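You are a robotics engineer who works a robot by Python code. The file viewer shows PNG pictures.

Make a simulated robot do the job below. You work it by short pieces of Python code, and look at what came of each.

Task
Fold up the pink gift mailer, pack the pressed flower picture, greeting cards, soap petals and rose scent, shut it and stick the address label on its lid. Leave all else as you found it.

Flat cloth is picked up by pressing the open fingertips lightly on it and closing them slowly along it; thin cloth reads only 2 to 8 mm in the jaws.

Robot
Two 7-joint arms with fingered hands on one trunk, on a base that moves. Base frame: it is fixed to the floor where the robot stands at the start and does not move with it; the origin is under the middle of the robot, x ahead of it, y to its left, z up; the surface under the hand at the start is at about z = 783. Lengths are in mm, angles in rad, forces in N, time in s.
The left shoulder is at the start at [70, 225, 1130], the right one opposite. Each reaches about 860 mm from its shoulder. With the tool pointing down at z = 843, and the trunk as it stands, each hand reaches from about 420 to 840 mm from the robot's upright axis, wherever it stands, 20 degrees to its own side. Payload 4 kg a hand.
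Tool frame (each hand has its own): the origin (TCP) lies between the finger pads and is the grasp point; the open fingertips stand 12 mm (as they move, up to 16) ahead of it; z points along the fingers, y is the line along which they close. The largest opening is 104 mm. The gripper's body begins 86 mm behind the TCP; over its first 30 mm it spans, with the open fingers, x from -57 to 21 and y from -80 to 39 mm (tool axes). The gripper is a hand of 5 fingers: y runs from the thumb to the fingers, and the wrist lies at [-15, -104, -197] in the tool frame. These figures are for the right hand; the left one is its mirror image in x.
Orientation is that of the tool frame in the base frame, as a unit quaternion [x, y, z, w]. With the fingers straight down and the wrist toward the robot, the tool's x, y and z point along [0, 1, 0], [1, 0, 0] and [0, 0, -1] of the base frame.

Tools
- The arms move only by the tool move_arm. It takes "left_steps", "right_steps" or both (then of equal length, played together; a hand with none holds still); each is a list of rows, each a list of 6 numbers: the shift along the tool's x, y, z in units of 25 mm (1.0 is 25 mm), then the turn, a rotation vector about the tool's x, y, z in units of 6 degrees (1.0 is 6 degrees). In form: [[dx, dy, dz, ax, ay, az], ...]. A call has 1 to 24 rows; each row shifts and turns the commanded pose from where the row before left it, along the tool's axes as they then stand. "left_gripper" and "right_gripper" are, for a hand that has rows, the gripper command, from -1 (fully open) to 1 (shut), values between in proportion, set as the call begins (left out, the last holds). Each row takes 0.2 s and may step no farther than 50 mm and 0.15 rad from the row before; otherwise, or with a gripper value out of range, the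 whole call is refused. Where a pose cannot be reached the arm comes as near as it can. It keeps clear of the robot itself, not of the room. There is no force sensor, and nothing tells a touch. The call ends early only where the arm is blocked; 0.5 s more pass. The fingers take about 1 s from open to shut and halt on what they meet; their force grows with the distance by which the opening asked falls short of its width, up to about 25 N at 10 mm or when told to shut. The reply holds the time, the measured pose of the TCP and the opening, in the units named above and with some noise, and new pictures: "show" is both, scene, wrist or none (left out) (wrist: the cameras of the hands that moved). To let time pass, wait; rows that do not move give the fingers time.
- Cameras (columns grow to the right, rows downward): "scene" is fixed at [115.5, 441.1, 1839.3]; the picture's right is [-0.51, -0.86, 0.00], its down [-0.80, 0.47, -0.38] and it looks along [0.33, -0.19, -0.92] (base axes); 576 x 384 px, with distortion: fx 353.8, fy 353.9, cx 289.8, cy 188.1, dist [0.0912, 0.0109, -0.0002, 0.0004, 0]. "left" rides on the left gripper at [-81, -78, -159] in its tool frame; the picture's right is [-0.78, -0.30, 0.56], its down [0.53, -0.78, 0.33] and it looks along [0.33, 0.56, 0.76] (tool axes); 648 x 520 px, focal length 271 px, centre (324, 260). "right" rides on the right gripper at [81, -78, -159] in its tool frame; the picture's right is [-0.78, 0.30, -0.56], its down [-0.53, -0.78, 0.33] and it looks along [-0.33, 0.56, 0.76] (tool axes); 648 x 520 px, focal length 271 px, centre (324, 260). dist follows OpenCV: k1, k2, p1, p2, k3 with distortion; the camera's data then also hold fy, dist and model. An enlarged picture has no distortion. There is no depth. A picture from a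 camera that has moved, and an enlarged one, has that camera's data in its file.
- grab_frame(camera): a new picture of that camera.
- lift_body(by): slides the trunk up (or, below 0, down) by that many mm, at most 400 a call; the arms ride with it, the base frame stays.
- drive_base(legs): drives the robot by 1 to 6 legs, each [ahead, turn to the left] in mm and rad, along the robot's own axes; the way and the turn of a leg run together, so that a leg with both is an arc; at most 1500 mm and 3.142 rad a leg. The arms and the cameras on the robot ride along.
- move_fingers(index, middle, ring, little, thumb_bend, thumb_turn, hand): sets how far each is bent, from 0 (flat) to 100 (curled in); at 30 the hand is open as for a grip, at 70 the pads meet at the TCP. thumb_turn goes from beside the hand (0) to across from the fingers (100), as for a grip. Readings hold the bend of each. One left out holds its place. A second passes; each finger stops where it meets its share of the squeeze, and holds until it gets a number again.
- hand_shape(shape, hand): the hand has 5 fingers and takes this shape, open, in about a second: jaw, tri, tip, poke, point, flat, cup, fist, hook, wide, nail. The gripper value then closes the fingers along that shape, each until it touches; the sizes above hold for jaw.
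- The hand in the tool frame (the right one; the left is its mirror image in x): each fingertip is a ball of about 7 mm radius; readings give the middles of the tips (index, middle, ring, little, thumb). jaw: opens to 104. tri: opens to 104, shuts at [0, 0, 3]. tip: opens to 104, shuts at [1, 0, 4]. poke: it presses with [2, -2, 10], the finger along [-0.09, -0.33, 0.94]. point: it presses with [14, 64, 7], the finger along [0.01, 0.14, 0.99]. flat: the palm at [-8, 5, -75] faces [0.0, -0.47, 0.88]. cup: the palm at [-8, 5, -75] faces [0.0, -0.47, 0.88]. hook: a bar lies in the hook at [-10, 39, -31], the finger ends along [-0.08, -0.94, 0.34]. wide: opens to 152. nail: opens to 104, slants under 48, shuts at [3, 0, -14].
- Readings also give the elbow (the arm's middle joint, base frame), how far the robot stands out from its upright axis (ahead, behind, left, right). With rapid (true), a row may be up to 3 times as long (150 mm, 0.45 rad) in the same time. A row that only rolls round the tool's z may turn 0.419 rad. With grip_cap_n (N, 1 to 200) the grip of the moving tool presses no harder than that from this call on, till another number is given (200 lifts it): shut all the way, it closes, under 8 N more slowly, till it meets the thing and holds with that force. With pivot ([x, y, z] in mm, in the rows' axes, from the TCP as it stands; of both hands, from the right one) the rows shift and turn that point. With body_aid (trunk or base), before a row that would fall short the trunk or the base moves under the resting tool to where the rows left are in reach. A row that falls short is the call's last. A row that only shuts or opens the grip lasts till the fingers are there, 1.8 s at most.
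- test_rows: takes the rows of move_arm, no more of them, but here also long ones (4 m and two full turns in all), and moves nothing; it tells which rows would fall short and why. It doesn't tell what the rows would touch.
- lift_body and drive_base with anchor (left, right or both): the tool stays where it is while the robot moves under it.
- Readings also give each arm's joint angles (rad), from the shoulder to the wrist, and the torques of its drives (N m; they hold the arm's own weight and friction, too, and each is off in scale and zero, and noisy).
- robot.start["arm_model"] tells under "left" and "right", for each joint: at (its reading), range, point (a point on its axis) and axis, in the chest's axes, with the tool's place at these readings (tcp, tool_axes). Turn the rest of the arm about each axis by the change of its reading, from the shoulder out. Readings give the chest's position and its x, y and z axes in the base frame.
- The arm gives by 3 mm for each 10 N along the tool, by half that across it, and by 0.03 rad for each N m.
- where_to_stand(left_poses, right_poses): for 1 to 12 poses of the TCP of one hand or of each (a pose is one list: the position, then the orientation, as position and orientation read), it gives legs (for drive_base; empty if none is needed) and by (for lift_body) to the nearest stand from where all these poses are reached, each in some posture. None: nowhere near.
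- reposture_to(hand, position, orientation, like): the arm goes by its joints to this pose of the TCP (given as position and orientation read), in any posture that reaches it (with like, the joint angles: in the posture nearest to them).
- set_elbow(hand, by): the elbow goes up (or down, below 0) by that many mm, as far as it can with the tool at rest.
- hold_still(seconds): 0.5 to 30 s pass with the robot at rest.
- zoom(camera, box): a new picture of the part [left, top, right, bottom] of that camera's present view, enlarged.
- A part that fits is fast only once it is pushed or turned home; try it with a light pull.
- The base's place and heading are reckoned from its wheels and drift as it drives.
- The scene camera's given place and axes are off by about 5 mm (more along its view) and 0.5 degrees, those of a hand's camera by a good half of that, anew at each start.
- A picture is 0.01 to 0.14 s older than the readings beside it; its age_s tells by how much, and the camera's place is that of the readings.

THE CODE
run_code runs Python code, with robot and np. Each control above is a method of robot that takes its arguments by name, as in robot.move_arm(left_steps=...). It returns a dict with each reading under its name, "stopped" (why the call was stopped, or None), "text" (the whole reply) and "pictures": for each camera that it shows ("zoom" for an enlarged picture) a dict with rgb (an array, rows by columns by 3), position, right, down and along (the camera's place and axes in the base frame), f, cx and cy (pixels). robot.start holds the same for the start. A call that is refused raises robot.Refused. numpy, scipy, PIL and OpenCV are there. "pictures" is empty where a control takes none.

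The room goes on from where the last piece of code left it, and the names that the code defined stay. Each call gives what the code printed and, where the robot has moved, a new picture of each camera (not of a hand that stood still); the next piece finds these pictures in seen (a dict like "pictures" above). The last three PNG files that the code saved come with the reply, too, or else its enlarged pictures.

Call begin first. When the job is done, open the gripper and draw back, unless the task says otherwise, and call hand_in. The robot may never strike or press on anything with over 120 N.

Request:
begin()

```text
The code runs in /workdir/runs/start0.
time: 0.0
left_position: [432.0, 431.3, 978.2]
left_orientation: [0.707, 0.707, 0.001, 0.0]
left_opening: 103.6
left_shape: jaw
left_bend: [30.0, 30.0, 30.0, 30.0, 30.0, 97.0]
left_fingertips: [[-6.2, 57.3, 3.3], [11.2, 59.3, 4.3], [27.3, 60.1, 0.9], [42.6, 57.3, -19.4], [-0.3, -59.0, 1.3]]
left_joint angles: [-0.014, 1.131, 0.496, 2.14, 1.169, -1.583, 0.323]
left_joint torques: [6.57, 11.63, 5.95, 1.01, -0.2, 0.37, 0.08]
left_elbow: [85.3, 526.9, 998.6]
right_position: [438.8, 46.2, 1042.3]
right_orientation: [0.707, 0.707, -0.001, 0.001]
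right_opening: 103.7
right_shape: jaw
right_bend: [30.0, 30.0, 30.0, 30.0, 30.0, 97.0]
right_fingertips: [[5.8, 58.0, 2.7], [-10.8, 58.6, 4.1], [-27.9, 59.3, 0.5], [-42.8, 57.2, -19.3], [0.3, -58.6, 1.8]]
right_joint angles: [1.899, 0.215, -1.511, 1.984, -1.861, 1.684, -1.398]
right_joint torques: [14.83, 2.01, 5.41, -2.23, -0.7, 0.31, -0.01]
right_elbow: [381.6, -272.4, 1237.5]
trunk travel left (down, up): [-625.0, 315.0]
robot x, y, heading: [-3.3, 2.2, -0.004]
stands out: [515.0, 270.0, 602.0, 335.0]
chest position: [0.4, 0.0, 1129.2]
chest axes: [[1.0, 0.0, -0.0002], [0.0, 1.0, -0.0002], [0.0002, 0.0002, 1.0]]
at 0 s; pictures: scene, right, left
```

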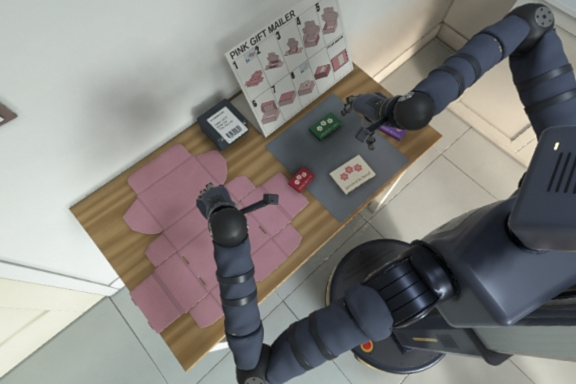

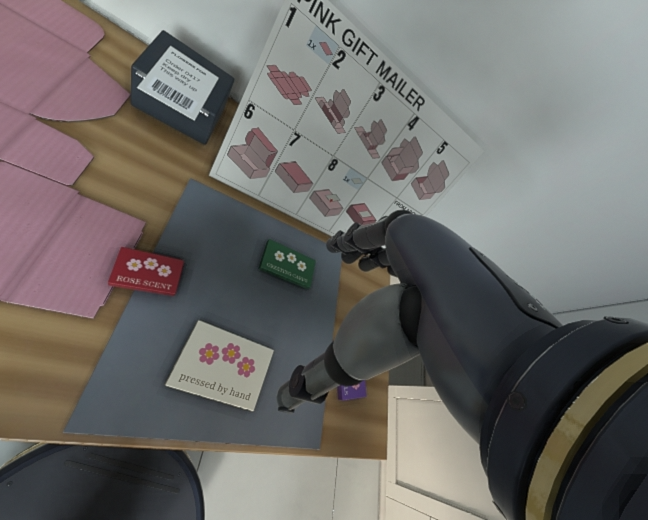

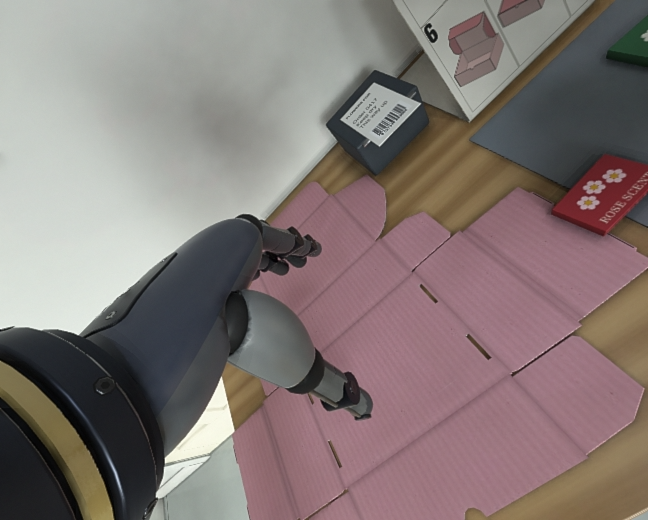

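```python
from PIL import Image
import json
print(robot.start.keys())
print(json.dumps(robot.start["arm_model"], default=lambda o: np.asarray(o).tolist()))
r=robot.zoom(camera="right", box=[200,0,490,240]); Image.fromarray(r['pictures']['zoom']['rgb']).save('z1.png')
print(r['text'])
r=robot.zoom(camera="scene", box=[215,0,365,140]); Image.fromarray(r['pictures']['zoom']['rgb']).save('z2.png')
r=robot.zoom(camera="scene", box=[60,60,450,380]); Image.fromarray(r['pictures']['zoom']['rgb']).save('z3.png')
```

```text
dict_keys(['stopped', 'text', 'time', 'left_position', 'left_orientation', 'left_opening', 'left_shape', 'left_bend', 'left_fingertips', 'left_joint angles', 'left_joint torques', 'left_elbow', 'right_position', 'right_orientation', 'right_opening', 'right_shape', 'right_bend', 'right_fingertips', 'right_joint angles', 'right_joint torques', 'right_elbow', 'trunk travel left (down, up)', 'robot x, y, heading', 'stands out', 'chest position', 'chest axes', 'pictures', 'arm_model'])
{"left": {"at": [-0.01431, 1.13132, 0.49498, 2.13908, 1.1692, -1.58319, 0.32219], "range": [[-1.15192, 2.96706], [-0.40143, 2.56563], [-2.56563, 2.56563], [0.03491, 2.51327], [-2.86234, 2.86234], [-2.00713, 2.00713], [-3.00197, 3.00197]], "point": [[69.8, 154.8, 0.1], [69.8, 224.8, 0.1], [69.2, 314.4, -42.0], [85.6, 527.5, -131.9], [169.4, 513.5, -76.9], [327.5, 446.7, 45.5], [360.6, 446.7, 1.6]], "axis": [[0.0, -1.0, -0.0002], [0.9999, 0.0, -0.0141], [0.006, -0.905, 0.4253], [0.4638, -0.3743, -0.803], [-0.7499, 0.3168, -0.5807], [-0.2529, -0.9485, -0.1909], [-0.602, -0.0001, 0.7985]], "slides": [false, false, false, false, false, false, false], "tcp": [432.0, 431.7, -151.7], "tool_axes": [[0.0002, 1.0, 0.0003], [1.0, -0.0002, 0.0002], [0.0002, 0.0003, -1.0]]}, "right": {"at": [1.89822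, 0.21502, -1.51163, 1.98392, -1.86087, 1.68424, -1.39853], "range": [[-1.15192, 2.96706], [-0.40143, 2.56563], [-2.56563, 2.56563], [0.03491, 2.51327], [-2.86234, 2.86234], [-2.00713, 2.00713], [-3.00197, 3.00197]], "point": [[69.8, -155.2, 0.0], [69.8, -225.2, 0.0], [161.4, -246.4, 31.2], [378.7, -276.2, 106.3], [376.9, -175.1, 111.8], [333.9, 31.2, 109.3], [367.0, 31.2, 65.4]], "axis": [[0.0, -1.0, -0.0002], [0.3218, 0.0002, -0.9468], [0.925, -0.2135, 0.3143], [-0.3332, -0.058, 0.9411], [-0.204, 0.9789, -0.0119], [-0.7868, -0.1712, -0.593], [0.6019, 0.0002, -0.7986]], "slides": [false, false, false, false, false, false, false], "tcp": [438.4, 46.3, -87.9], "tool_axes": [[0.0001, 1.0, 0.0003], [1.0, -0.0001, 0.0001], [0.0001, 0.0003, -1.0]]}}
2.17 times; it has an f, cx and cy of its own
at 0 s; pictures: z1.png, z2.png, z3.png
```

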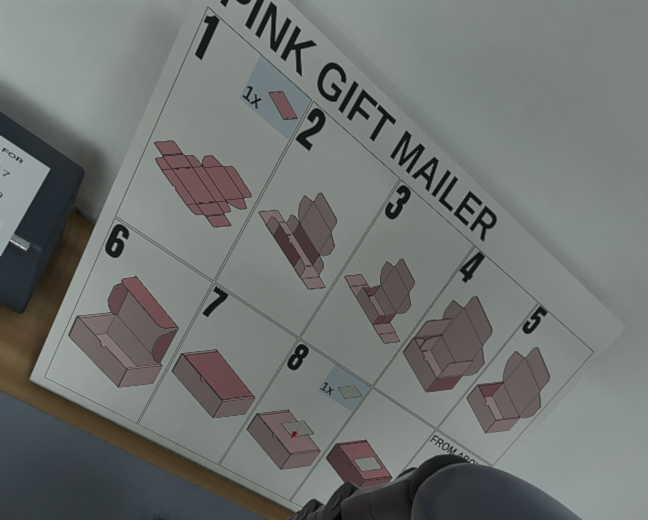

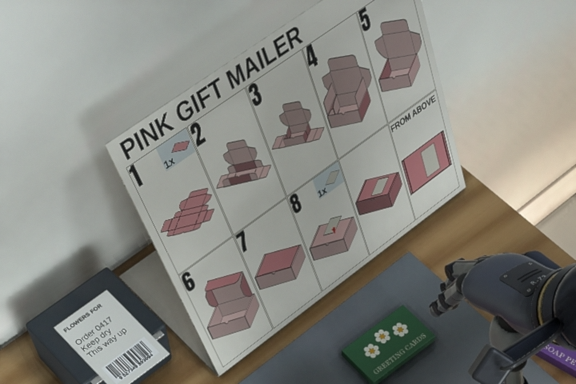

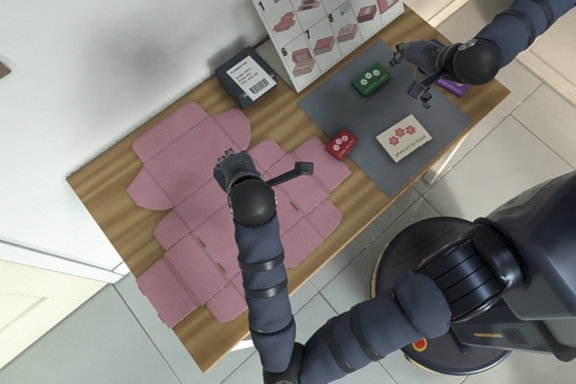

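```python
def Z(cam, box, name):
    r=robot.zoom(camera=cam, box=box); p=r['pictures']['zoom']; Image.fromarray(p['rgb']).save(name); return p
Z("right",[255,45,365,135],'z1.png')
Z("right",[345,100,455,205],'z2.png')
Z("right",[215,115,385,240],'z3.png')
```

```text
at 0 s; pictures: z1.png, z2.png, z3.png
```

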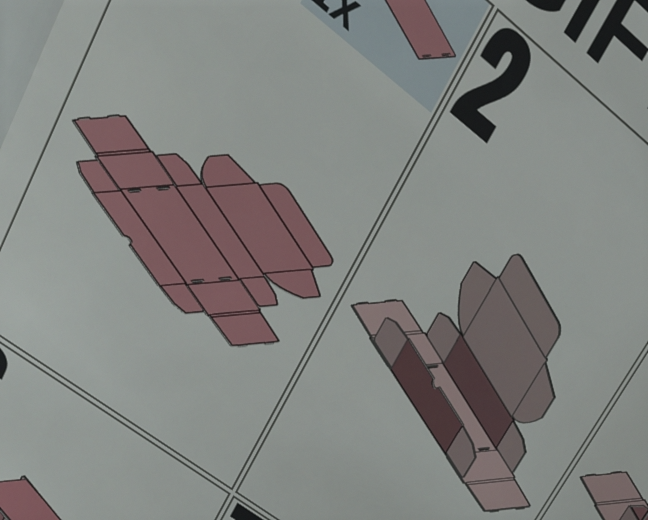

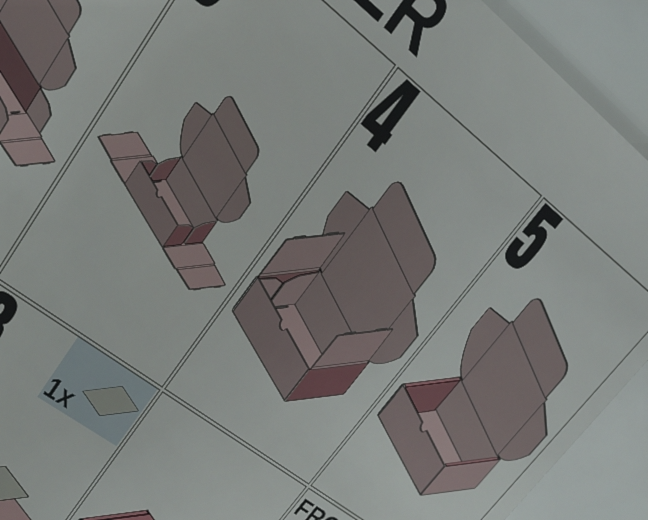

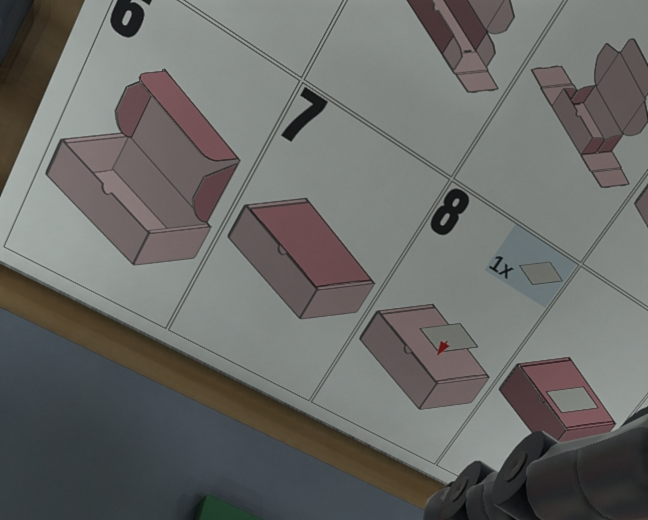

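```python
import cv2
from scipy.spatial.transform import Rotation as Rot
np.set_printoptions(precision=1, suppress=True, linewidth=160)
S=robot.start
for k,p in S['pictures'].items():
    print(k,{a:(b if a!='rgb' else b.shape) for a,b in p.items()})
def ray(p,u,v):
    fx=p['f']; fy=p.get('fy',fx)
    if p.get('dist') is not None:
        K=np.array([[fx,0,p['cx']],[0,fy,p['cy']],[0,0,1]])
        x,y=cv2.undistortPoints(np.array([[[u,v]]],float),K,np.array(p['dist'],float))[0,0]
    else:
        x=(u-p['cx'])/fx; y=(v-p['cy'])/fy
    d=x*np.array(p['right'])+y*np.array(p['down'])+np.array(p['along'])
    return np.array(p['position'],float), d/np.linalg.norm(d)
def onz(p,u,v,z=783):
    o,d=ray(p,u,v); return o+d*(z-o[2])/d[2]
def proj(p,P):
    P=np.atleast_2d(np.array(P,float))-np.array(p['position'])
    c=np.stack([P@np.array(p['right']),P@np.array(p['down']),P@np.array(p['along'])],1)
    x=c[:,0]/c[:,2]; y=c[:,1]/c[:,2]
    if p.get('dist') is not None:
        k1,k2,p1,p2,k3=p['dist']; r2=x*x+y*y; s=1+k1*r2+k2*r2**2+k3*r2**3
        x,y=x*s+2*p1*x*y+p2*(r2+2*x*x), y*s+p1*(r2+2*y*y)+2*p2*x*y
    return np.stack([x*p['f']+p['cx'],y*p.get('fy',p['f'])+p['cy']],1)
def tri(obs):
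    A=np.zeros((3,3));b=np.zeros(3);rs=[]
    for p,u,v in obs:
        o,d=ray(p,u,v);M=np.eye(3)-np.outer(d,d);A+=M;b+=M@o;rs.append((M,o))
    X=np.linalg.solve(A,b); return X,[round(float(np.linalg.norm(M@(X-o))),1) for M,o in rs]
def ortho(p,x0,x1,y0,y1,z=783,s=1.5,name=None,grid=50):
    # picture up = +x, picture right = -y
    W=int((y1-y0)*s);H=int((x1-x0)*s)
    yy=y1-(np.arange(W))/s; xx=x1-(np.arange(H))/s
    X,Y=np.meshgrid(xx,yy,indexing='ij')
    uv=proj(p,np.stack([X.ravel(),Y.ravel(),np.full(X.size,z)],1)).astype(np.float32)
    im=cv2.remap(np.ascontiguousarray(p['rgb']),uv[:,0].reshape(H,W),uv[:,1].reshape(H,W),cv2.INTER_CUBIC)
    if grid:
        ov=im.copy()
        for x in range(int(np.ceil(x0/grid)*grid),int(x1)+1,grid):
            r=int(round((x1-x)*s)); cv2.line(ov,(0,r),(W,r),(0,255,255),1); cv2.putText(im,str(x),(2,r-2),0,0.4,(255,255,0),1);cv2.putText(ov,str(x),(2,r-2),0,0.4,(255,255,0),1)
        for y in range(int(np.ceil(y0/grid)*grid),int(y1)+1,grid):
            c=int(round((y1-y)*s)); cv2.line(ov,(c,0),(c,H),(0,255,255),1); cv2.putText(im,str(y),(c+2,12),0,0.4,(255,255,0),1);cv2.putText(ov,str(y),(c+2,12),0,0.4,(255,255,0),1)
        im=cv2.addWeighted(im,0.75,ov,0.25,0)
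    if name: Image.fromarray(im).save(name)
    return im
ortho(S['pictures']['scene'],150,950,-350,950,s=0.9,name='o1.png',grid=100)
```

```text
scene {'position': array([ 115.5,  441.1, 1839.3]), 'right': array([-0.5, -0.9,  0. ]), 'down': array([-0.8,  0.5, -0.4]), 'along': array([ 0.3, -0.2, -0.9]), 'f': 353.8, 'cx': 289.8, 'cy': 188.1, 'fy': 353.9, 'dist': array([ 0.1,  0. , -0. ,  0. ,  0. ]), 'model': 'radial', 'age_s': 0.082, 'rgb': (384, 576, 3)}
right {'position': array([ 360.2,  126.7, 1201.9]), 'right': array([ 0.3, -0.8,  0.6]), 'down': array([-0.8, -0.5, -0.3]), 'along': array([ 0.6, -0.3, -0.8]), 'f': 270.8, 'cx': 324.0, 'cy': 260.0, 'age_s': 0.087, 'rgb': (520, 648, 3)}
left {'position': array([ 354.2,  350.2, 1137.3]), 'right': array([-0.3, -0.8, -0.6]), 'down': array([-0.8,  0.5, -0.3]), 'along': array([ 0.6,  0.3, -0.8]), 'f': 270.8, 'cx': 324.0, 'cy': 260.0, 'age_s': 0.084, 'rgb': (520, 648, 3)}
at 0 s; pictures: o1.png
```

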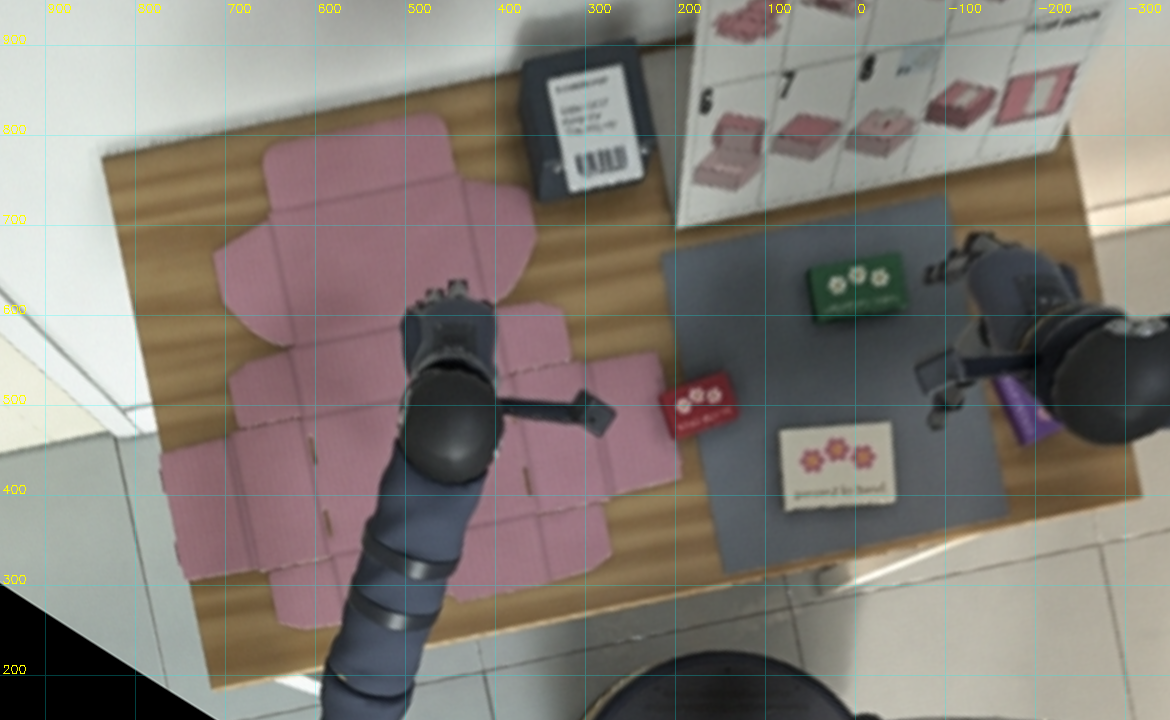

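```python
ST={}
CMD={}
def upd(r):
    for k,v in r.items():
        if k not in('text','pictures','arm_model'): ST[k]=v
    return r
upd(S)
def meas(h): return np.array(ST[h+'_position'],float), Rot.from_quat(ST[h+'_orientation']).as_matrix()
def sync(*hs):
    for h in (hs or ('left','right')): CMD[h]=meas(h)
sync()
def rows_for(start,wps,ns):
    p,R=start; rows=[]; poses=[]
    for (p1,R1),n in zip(wps,ns):
        p0,R0=p,R; rv=Rot.from_matrix(R0.T@R1).as_rotvec()
        for i in range(1,n+1):
            pn=p0+(p1-p0)*i/n; Rn=R0@Rot.from_rotvec(rv*i/n).as_matrix()
            rows.append(list(R.T@(pn-p)/25)+list(Rot.from_matrix(R.T@Rn).as_rotvec()/np.radians(6)))
            p,R=pn,Rn; poses.append((p,R))
    return [[float(x) for x in r] for r in rows],poses
def nsteps(start,wps,step,ang):
    p,R=start; ns=[]
    for p1,R1 in wps:
        a=Rot.from_matrix(R.T@R1).magnitude()
        ns.append(max(1,int(np.ceil(np.linalg.norm(p1-p)/step-1e-6)),int(np.ceil(a/ang-1e-6)))); p,R=p1,R1
    return ns
def norm_wps(h,w):
    if w is None: return None
    if isinstance(w,tuple): w=[w]
    out=[];p,R=CMD[h]
    for a,b in w:
        p=p if a is None else np.array(a,float); R=R if b is None else b
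        out.append((p,R))
    return out
def mv(left=None,right=None,step=35,ang=0.12,lg=None,rg=None,quiet=False,**kw):
    W={h:norm_wps(h,w) for h,w in(('left',left),('right',right)) if w is not None}
    N=[nsteps(CMD[h],W[h],step,ang) for h in W]
    ns=[max(x) for x in zip(*N)]
    RP={h:rows_for(CMD[h],W[h],ns) for h in W}
    n=sum(ns); r=None
    for i in range(0,n,24):
        a={h+'_steps':RP[h][0][i:i+24] for h in W}
        if i==0:
            if lg is not None: a['left_gripper']=lg
            if rg is not None: a['right_gripper']=rg
        r=upd(robot.move_arm(**a,**kw))
        for h in W: CMD[h]=RP[h][1][min(n,i+24)-1]
        if r['stopped']:
            print('STOPPED',r['stopped']); print(r['text'][:600]); sync(*W.keys()); raise RuntimeError('stopped')
    if not quiet:
        for h in W:
            p,R=meas(h); print(h,'at',p,'err',p-CMD[h][0],'ang',round(np.degrees(Rot.from_matrix(R.T@CMD[h][1]).magnitude()),1),'open',ST[h+'_opening'],'t',ST['time'])
    return r
def test(left=None,right=None,step=60,ang=0.3):
    W={h:norm_wps(h,w) for h,w in(('left',left),('right',right)) if w is not None}
    N=[nsteps(CMD[h],W[h],step,ang) for h in W]; ns=[max(x) for x in zip(*N)]
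    if sum(ns)>24: ns=[1]*len(ns)
    r=robot.test_rows(**{h+'_steps':rows_for(CMD[h],W[h],ns)[0] for h in W}); print(r['text']); return r
RD=np.array([[0,1,0],[1,0,0],[0,0,-1.]]).T
def Rz(d): return Rot.from_euler('z',d,degrees=True).as_matrix()
def Rx(d): return Rot.from_euler('x',d,degrees=True).as_matrix()
def Ry(d): return Rot.from_euler('y',d,degrees=True).as_matrix()
def grab(c):
    r=robot.grab_frame(camera=c); return r['pictures'][c]
test(left=([330,760,1080],Rz(0)@RD))
test(left=([450,560,1080],Rz(0)@RD))
```

```text
every row is in reach
left fingertips at the last pose, as now bent (base frame): [[388.0, 755.0, 1076.0], [389.0, 772.0, 1075.0], [390.0, 789.0, 1079.0], [387.0, 804.0, 1098.0], [271.0, 761.0, 1078.0]]
every row is in reach
left fingertips at the last pose, as now bent (base frame): [[508.0, 555.0, 1077.0], [509.0, 572.0, 1076.0], [510.0, 589.0, 1080.0], [507.0, 604.0, 1099.0], [391.0, 561.0, 1078.0]]
at 0 s; pictures: scene
```

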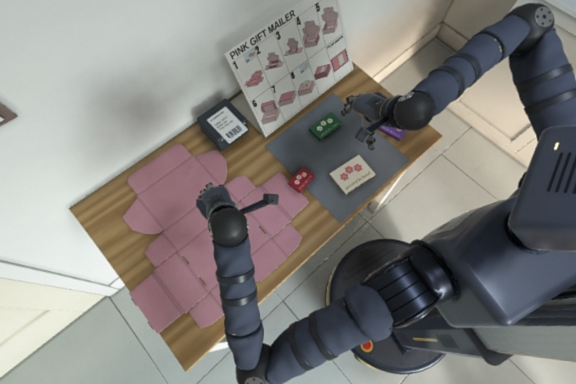

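```python
# camera axes in tool frames
CAMT={}
for h in('left','right'):
    p,R=meas(h); c=S['pictures'][h]
    CAMT[h]=(R.T@(c['position']-p), R.T@np.array([c['right'],c['down'],c['along']]).T)
    print(h,CAMT[h][0]); print(np.round(CAMT[h][1]*100))
mv(left=([300,760,1080],Rz(0)@RD))
sc=Z('scene',[60,100,330,380],'z1.png')
ortho(sc,200,900,150,850,s=1.4,name='o1.png')
```

```text
left [ -80.9  -77.6 -159.3]
[[-78.  53.  33.]
 [-30. -78.  56.]
 [ 56.  33.  76.]]
right [  80.   -78.6 -159.8]
[[-78. -53. -33.]
 [ 29. -78.  56.]
 [-56.  33.  76.]]
left at [ 298.3  761.9 1077.8] err [-1.7  1.9 -2.2] ang 0.2 open 103.8 t 2.7
at 3 s; pictures: scene, left, z1.png, o1.png
```

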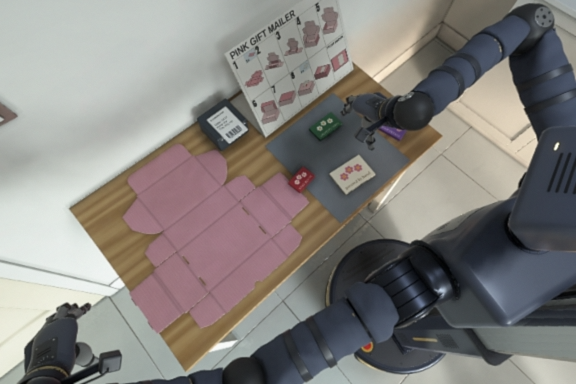

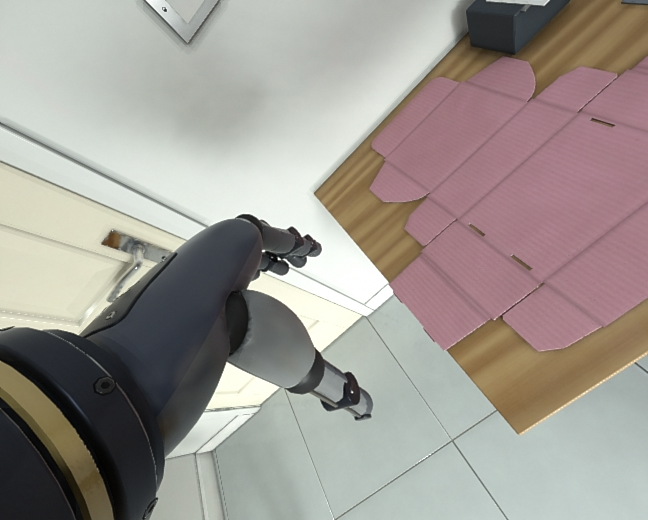

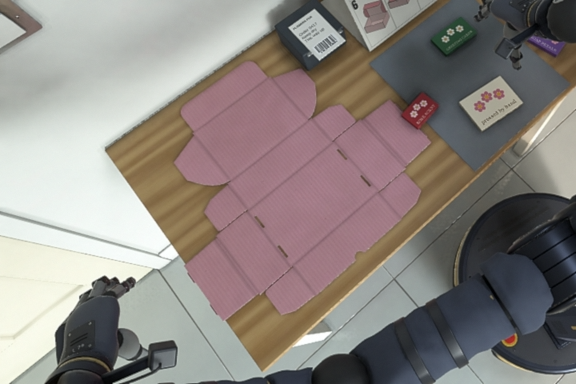

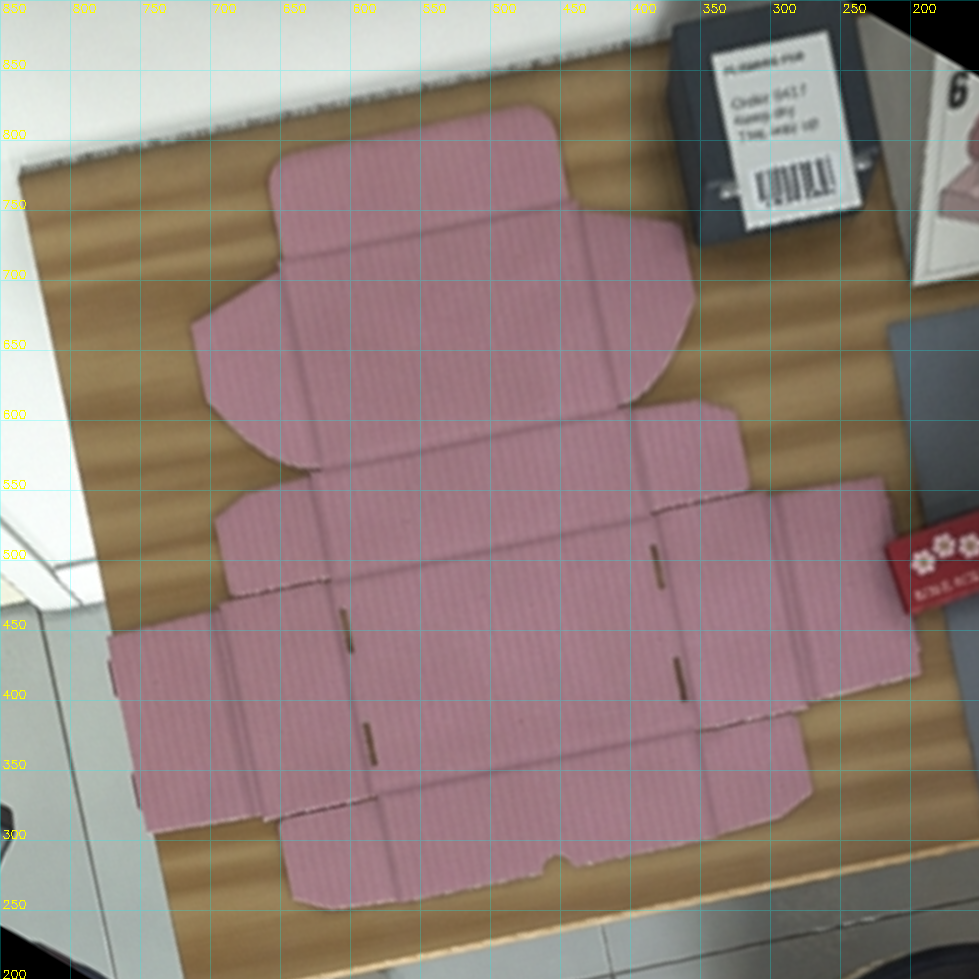

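```python
TH=11.6; TO=np.array([432.,483.,783.])
RT=Rz(TH)
def T2B(u,v,w=0): return TO+RT@np.array([u,v,w],float)
def B2T(P): return (np.array(P,float)-TO)@RT
def orthoT(p,u0,u1,v0,v1,w=0,s=1.5,name=None,grid=20,alpha=0.2):
    W=int((v1-v0)*s);H=int((u1-u0)*s)
    vv=v1-(np.arange(W))/s; uu=u1-(np.arange(H))/s
    U,V=np.meshgrid(uu,vv,indexing='ij')
    P=np.stack([U.ravel(),V.ravel(),np.full(U.size,w)],1)@RT.T+TO
    uv=proj(p,P).astype(np.float32)
    uv[(P-p['position'])@p['along']<1]=-10
    im=cv2.remap(np.ascontiguousarray(p['rgb']),uv[:,0].reshape(H,W),uv[:,1].reshape(H,W),cv2.INTER_CUBIC)
    if grid:
        ov=im.copy()
        for x in range(int(np.ceil(u0/grid)*grid),int(u1)+1,grid):
            r=int(round((u1-x)*s)); cv2.line(ov,(0,r),(W,r),(0,255,255),1)
            for I in(im,ov): cv2.putText(I,str(x),(2,r+4),0,0.38,(255,255,0),1)
        for y in range(int(np.ceil(v0/grid)*grid),int(v1)+1,grid):
            c=int(round((v1-y)*s)); cv2.line(ov,(c,0),(c,H),(0,255,255),1)
            for I in(im,ov): cv2.putText(I,str(y),(c-12,12),0,0.38,(255,255,0),1)
        im=cv2.addWeighted(im,1-alpha,ov,alpha,0)
    if name: Image.fromarray(im).save(name)
    return im
orthoT(sc,-220,420,-340,340,s=1.8,name='o1.png')
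orthoT(S['pictures']['left'],-220,420,-340,340,s=1.8,name='o2.png')
orthoT(seen['left'],-220,420,-340,340,s=1.8,name='o3.png')
```

```text
at 3 s; pictures: o1.png, o2.png, o3.png
```

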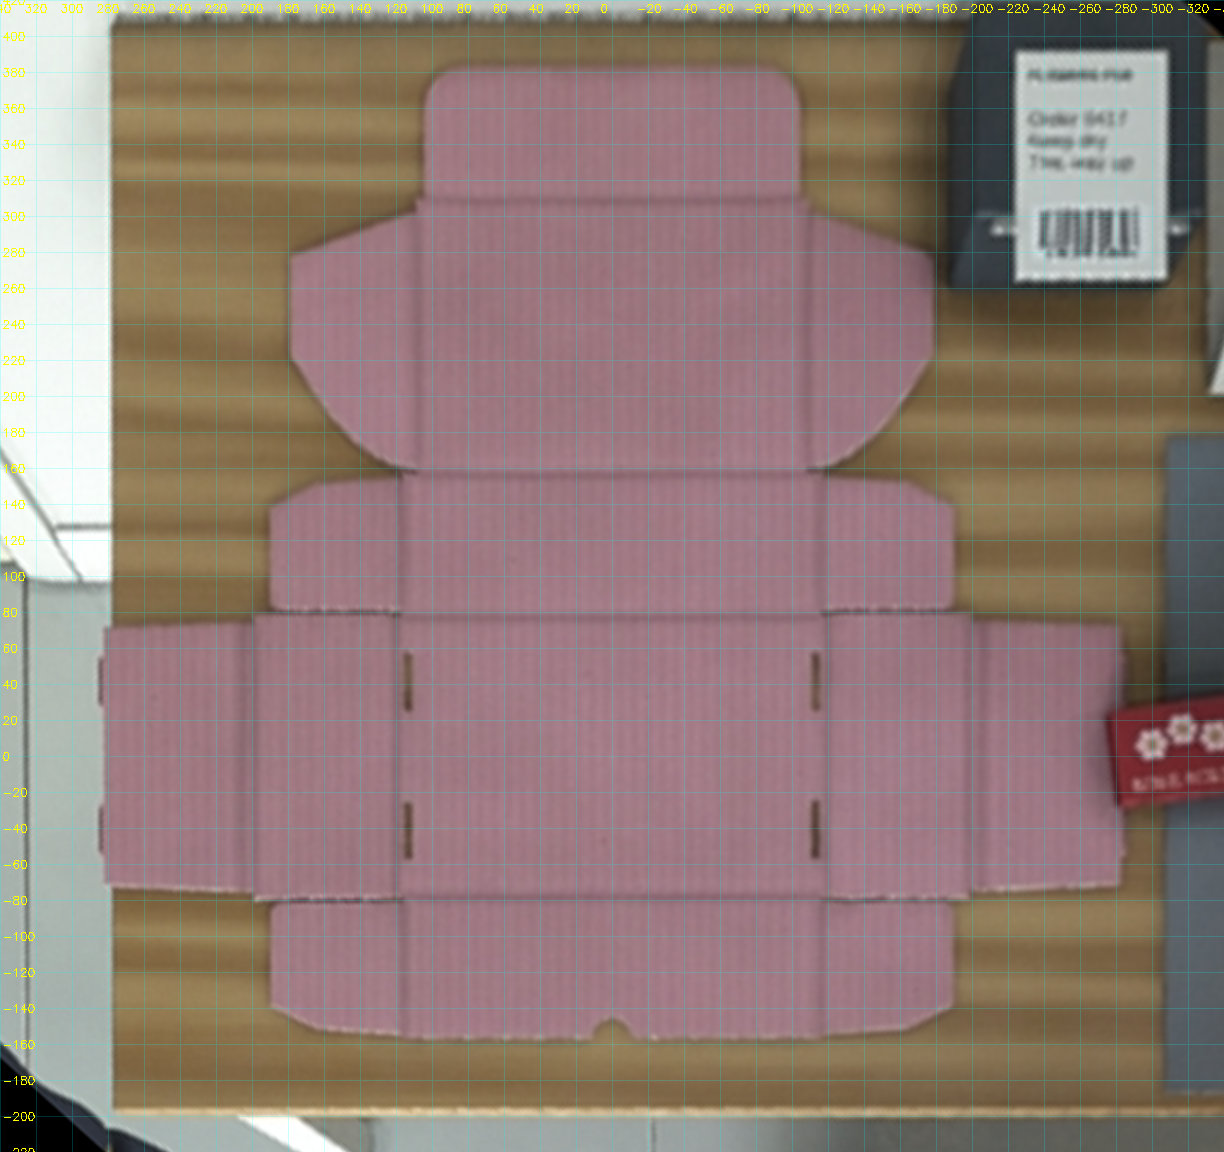

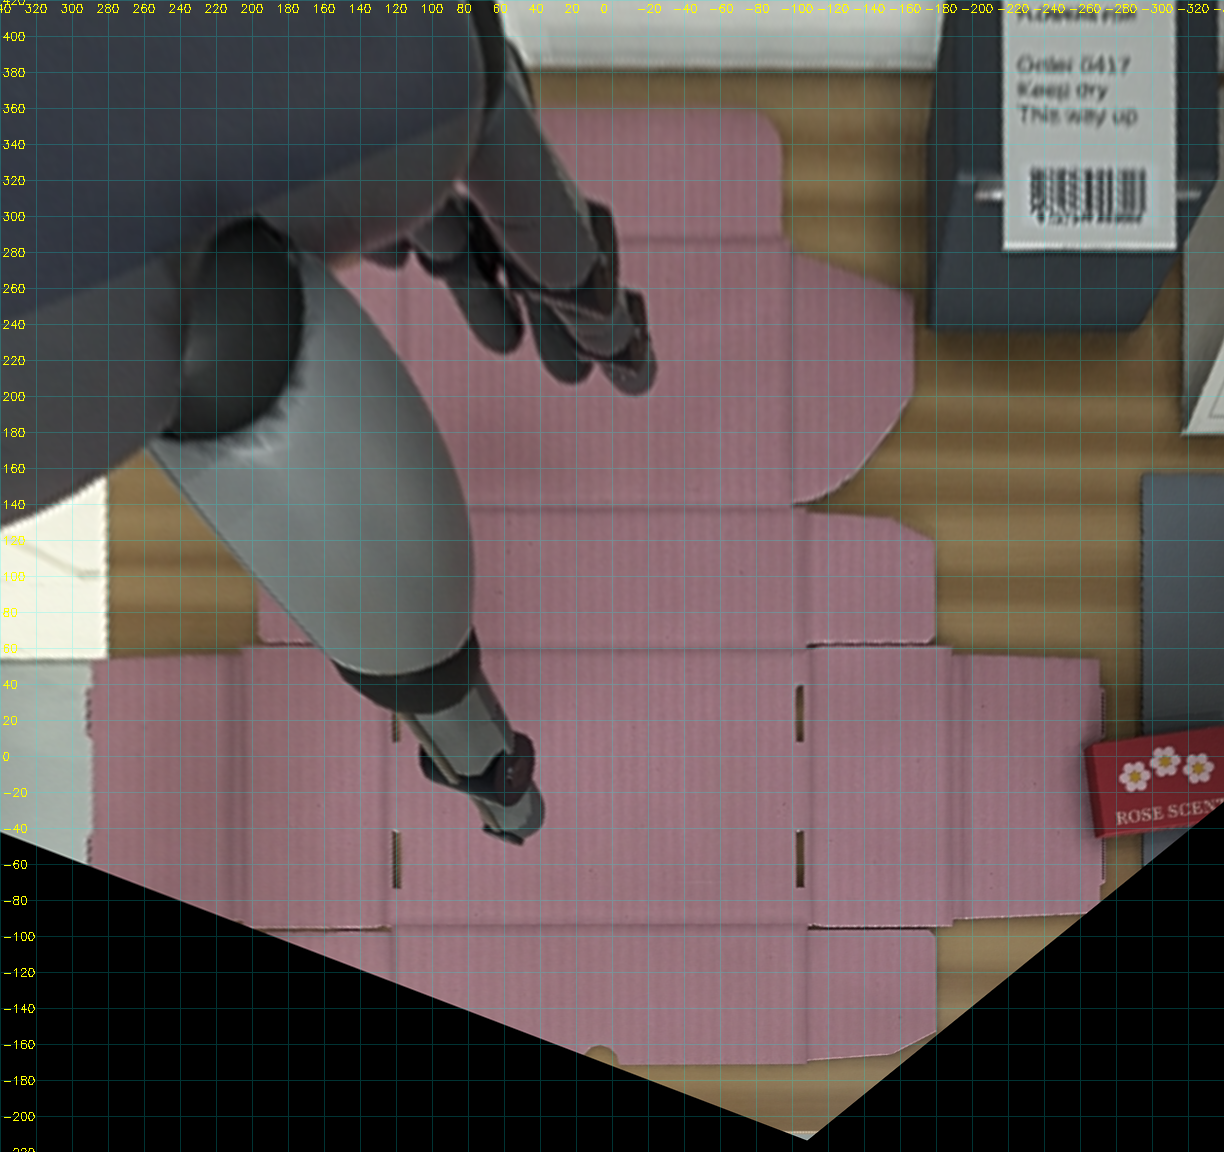

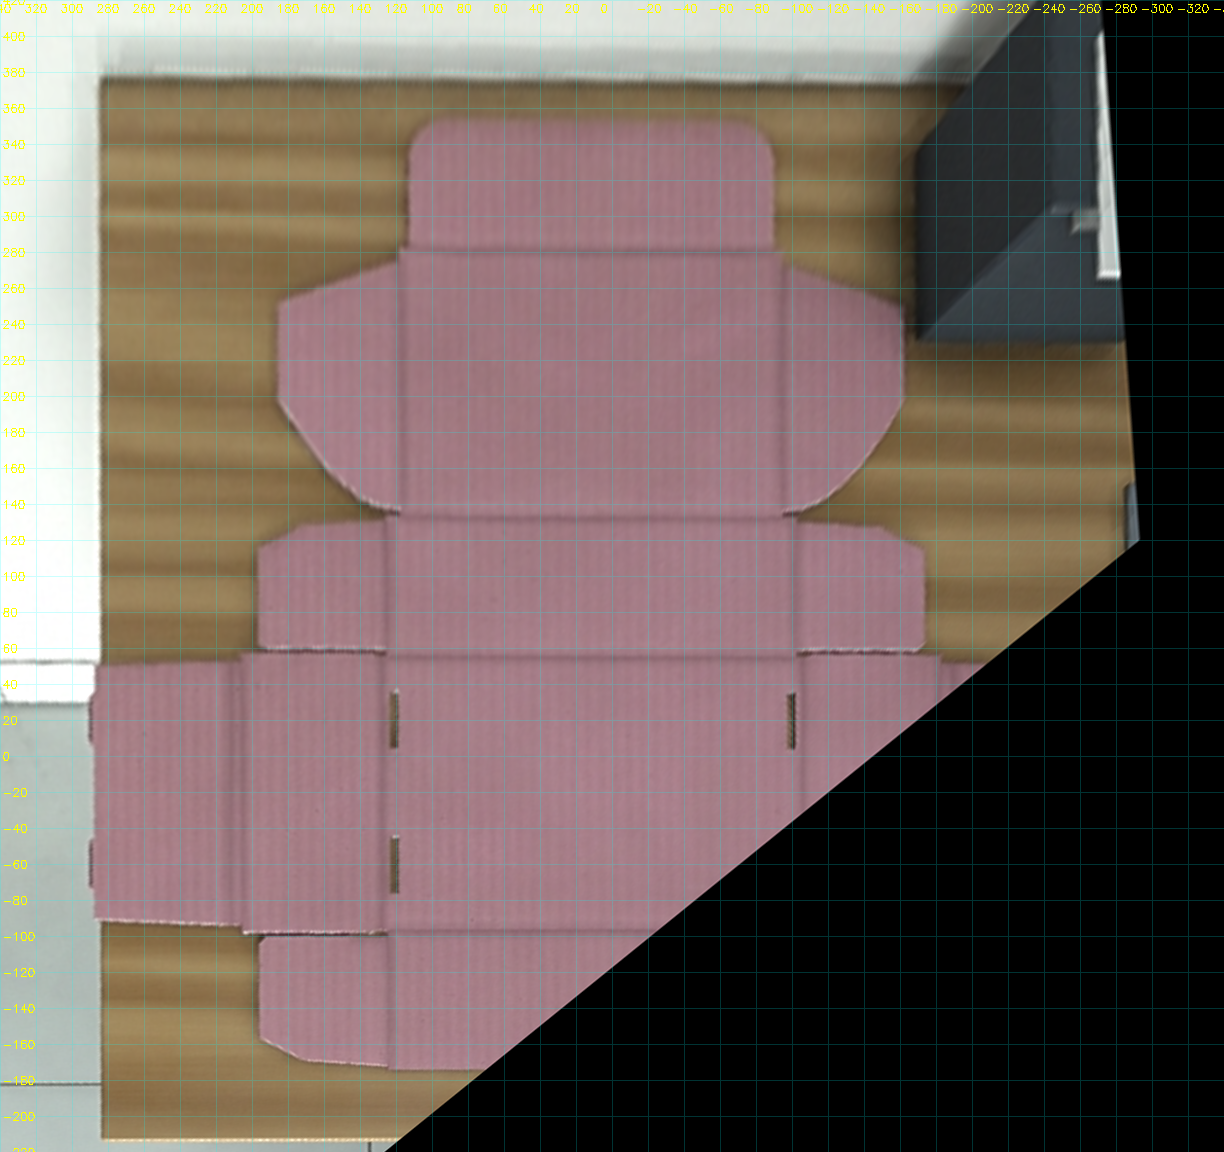

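```python
def quat(R): return [float(x) for x in Rot.from_matrix(R).as_quat()]
def repost(h,p,R,like=None):
    a=dict(hand=h,position=[float(x) for x in p],orientation=quat(R))
    if like is not None: a['like']=[float(x) for x in like]
    r=upd(robot.reposture_to(**a)); 
    if r['stopped']: print('STOPPED',r['stopped']); sync(h)
    else: CMD[h]=(np.array(p,float),R)
    print(h,meas(h)[0],np.round(ST[h+'_joint angles'],2).tolist(),'elbow',ST[h+'_elbow']); return r
mv(left=([440,300,1060],RD))
print(ST['left_joint angles'],ST['left_elbow'])
# own kinematics
AM=S['arm_model']
def fk(h,q,full=False):
    m=AM[h]; Rr=np.eye(3); t=np.zeros(3); pts=[];axs=[]
    for i in range(7):
        a=np.array(m['axis'][i]); a=a/np.linalg.norm(a); c=np.array(m['point'][i])
        pts.append(Rr@c+t); axs.append(Rr@a)
        Ri=Rot.from_rotvec(a*(q[i]-m['at'][i])).as_matrix()
        t=Rr@(c-Ri@c)+t; Rr=Rr@Ri
    p=Rr@np.array(m['tcp'])+t; R=Rr@np.array(m['tool_axes']).T
    return (p,R,np.array(pts),np.array(axs)) if full else (p,R)
def chest(): return np.array(ST['chest position']),np.array(ST['chest axes']).T
for h in('left','right'):
    c,C=chest(); p,R=fk(h,ST[h+'_joint angles']); print(h,c+C@p,meas(h)[0])
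print(robot.set_elbow(hand='right',by=-0.1)['text'][:300] if False else '')
```

```text
left at [ 439.5  299.7 1059.8] err [-0.5 -0.3 -0.2] ang 0.1 open 103.8 t 6.6
[-0.253, 1.901, 0.592, 2.267, 1.517, -1.185, 0.935] [113.9, 531.4, 1240.0]
left [ 439.7  299.2 1060. ] [ 439.5  299.7 1059.8]
right [ 439.    46.6 1041.7] [ 438.8   46.6 1042.2]
at 7 s; pictures: scene, left
```

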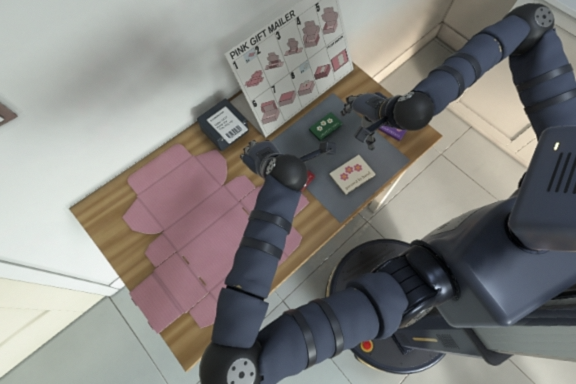

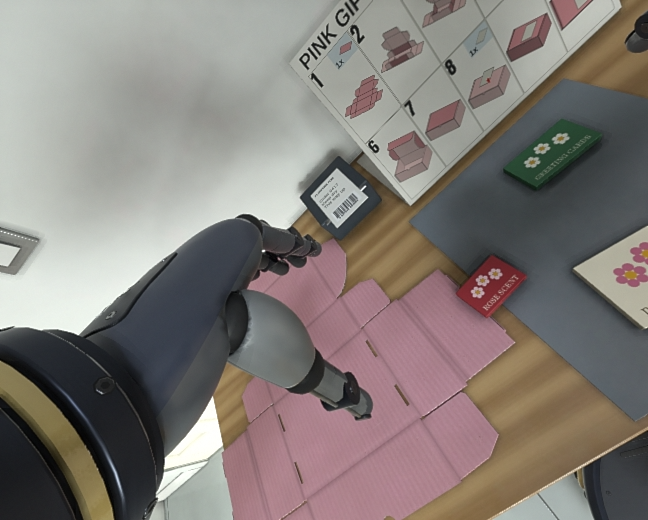

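```python
CAL=[]
def cal(h):
    p=grab(h); CAL.append((h,p,meas(h))); return p
pl=cal('left')
Z('left',[285,140,400,250],'z1.png')
Z('left',[440,0,630,130],'z2.png')
mv(right=([470,-130,1060],RD))
print(ST['right_joint angles'],ST['right_elbow'])
pr=cal('right')
sc2=Z('scene',[250,80,450,230],'z3.png')
```

```text
right at [ 470.1 -129.9 1057.1] err [ 0.1  0.1 -2.9] ang 0.1 open 103.7 t 8.4
[1.881, 0.792, -1.47, 2.182, -1.841, 1.59, -1.766] [304.0, -446.9, 1208.3]
at 8 s; pictures: scene, right, z1.png, z2.png, z3.png
```

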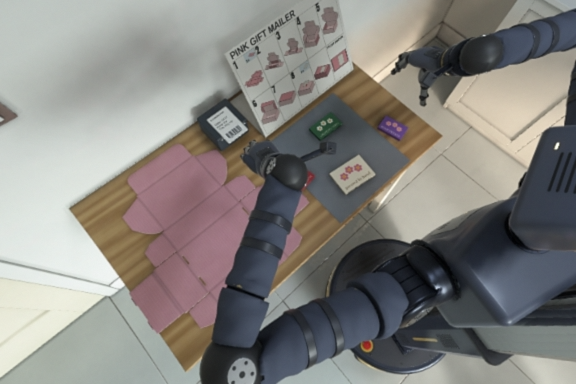

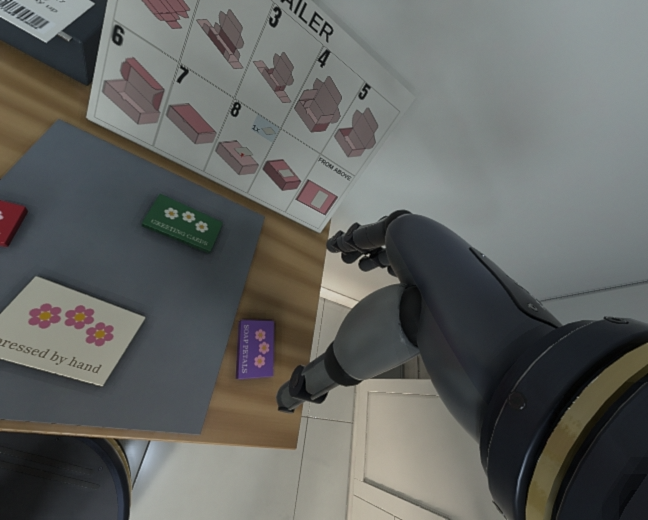

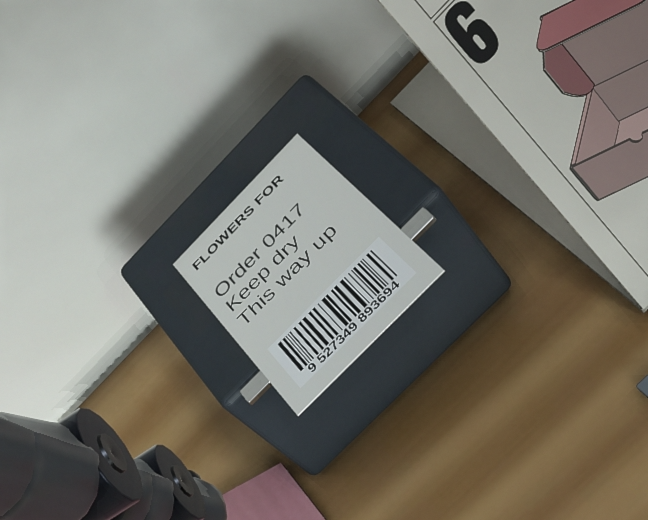

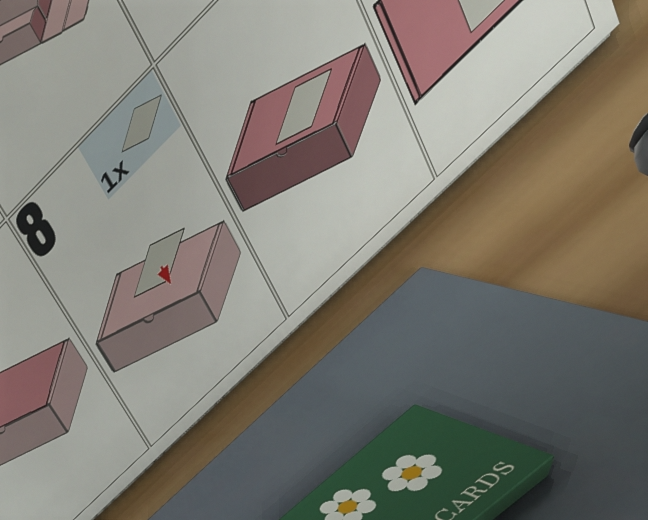

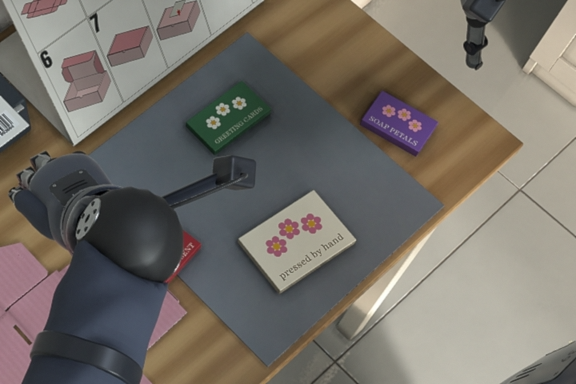

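```python
def drive(legs,**kw):
    r=upd(robot.drive_base(legs=legs,**kw)); sync(); print('base',ST['robot x, y, heading'],'stopped',r['stopped'],'T',B2T(list(ST['robot x, y, heading'][:2])+[783]), 'hd',round(np.degrees(ST['robot x, y, heading'][2])-TH,1)); return r
x,y,hd=ST['robot x, y, heading']
tg=T2B(-700,0)
d=tg[:2]-[x,y]; print(tg,d,np.degrees(np.arctan2(d[1],d[0])),np.linalg.norm(d))
drive([[0,1.2]])
```

```text
[-253.7  342.2  783. ] [-250.4  340. ] 126.36718836145018 422.2942233886181
base [0.7, 1.7, 1.228] stopped None T [-519.3 -384.7    0. ] hd 58.8
at 12 s; pictures: scene, right, left
```

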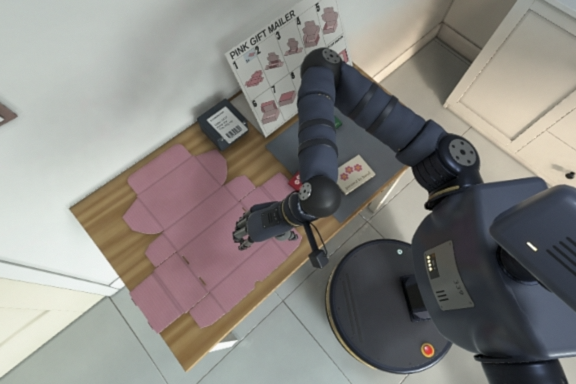

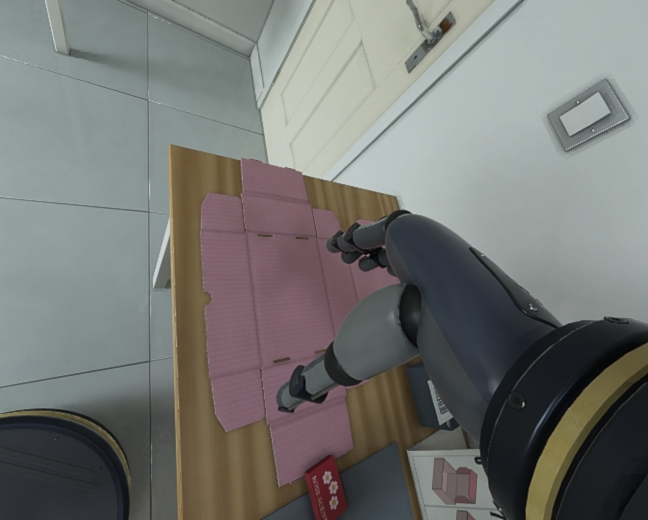

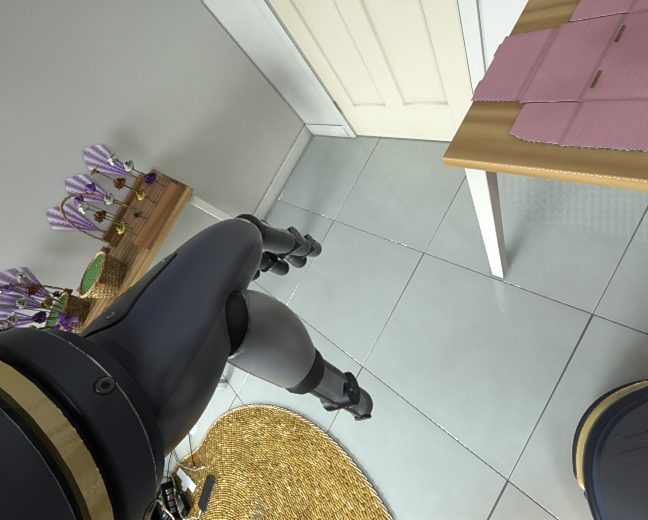

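```python
p=seen['left']
for uv in[(330,435),(390,515),(250,405),(200,440)]: print('rug',B2T(onz(p,*uv,0)))
for z in(600,750,900): print('side table',z,B2T(onz(p,192,189,z)),B2T(onz(p,85,330,z)))
print('leg',B2T(onz(seen['right'],62,53,0)), 'room corner',B2T(onz(p,312,135,0)))
print('table leg',B2T(onz(p,498,277,0)))
print('base edge',B2T(onz(p,573,440,200)),B2T(onz(p,648,380,200)))
```

```text
rug [-1186.7   508.2  -783. ]
rug [-1207.    159.7  -783. ]
rug [-1442.6   995.9  -783. ]
rug [-1862.2  1194.2  -783. ]
side table 600 [-548.4 1680.3 -183. ] [-1681.2  1995.   -183. ]
side table 750 [-541.4 1282.9  -33. ] [-1400.7  1521.6   -33. ]
side table 900 [-534.4  885.5  117. ] [-1120.2  1048.2   117. ]
leg [-570.2 1281.8 -783. ] room corner [ 273.2 1824.3 -783. ]
table leg [-221.8  250.3 -783. ]
base edge [-587. -111. -583.] [-368.3 -166.1 -583. ]
at 12 s; pictures: none, as the robot has not moved
```

```python
x,y,hd=ST['robot x, y, heading']; d=tg[:2]-[x,y]; a=np.arctan2(d[1],d[0])
drive([[0,float(a-hd)],[float(np.linalg.norm(d)),0]])
x,y,hd=ST['robot x, y, heading']
drive([[0,float(np.radians(TH)-hd)]])
print(ST['left_position'],ST['right_position'],ST['chest position'])
```

```text
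base [-268.3, 336.6, 2.251] stopped None T [-715.4   -2.6    0. ] hd 117.4
base [-267.4, 331.0, 0.174] stopped None T [-715.7   -8.3    0. ] hd -1.6
[115.3, 702.0, 1060.5] [217.7, 286.2, 1057.1] [-267.0, 332.5, 1130.4]
at 22 s; pictures: scene, right, left
```

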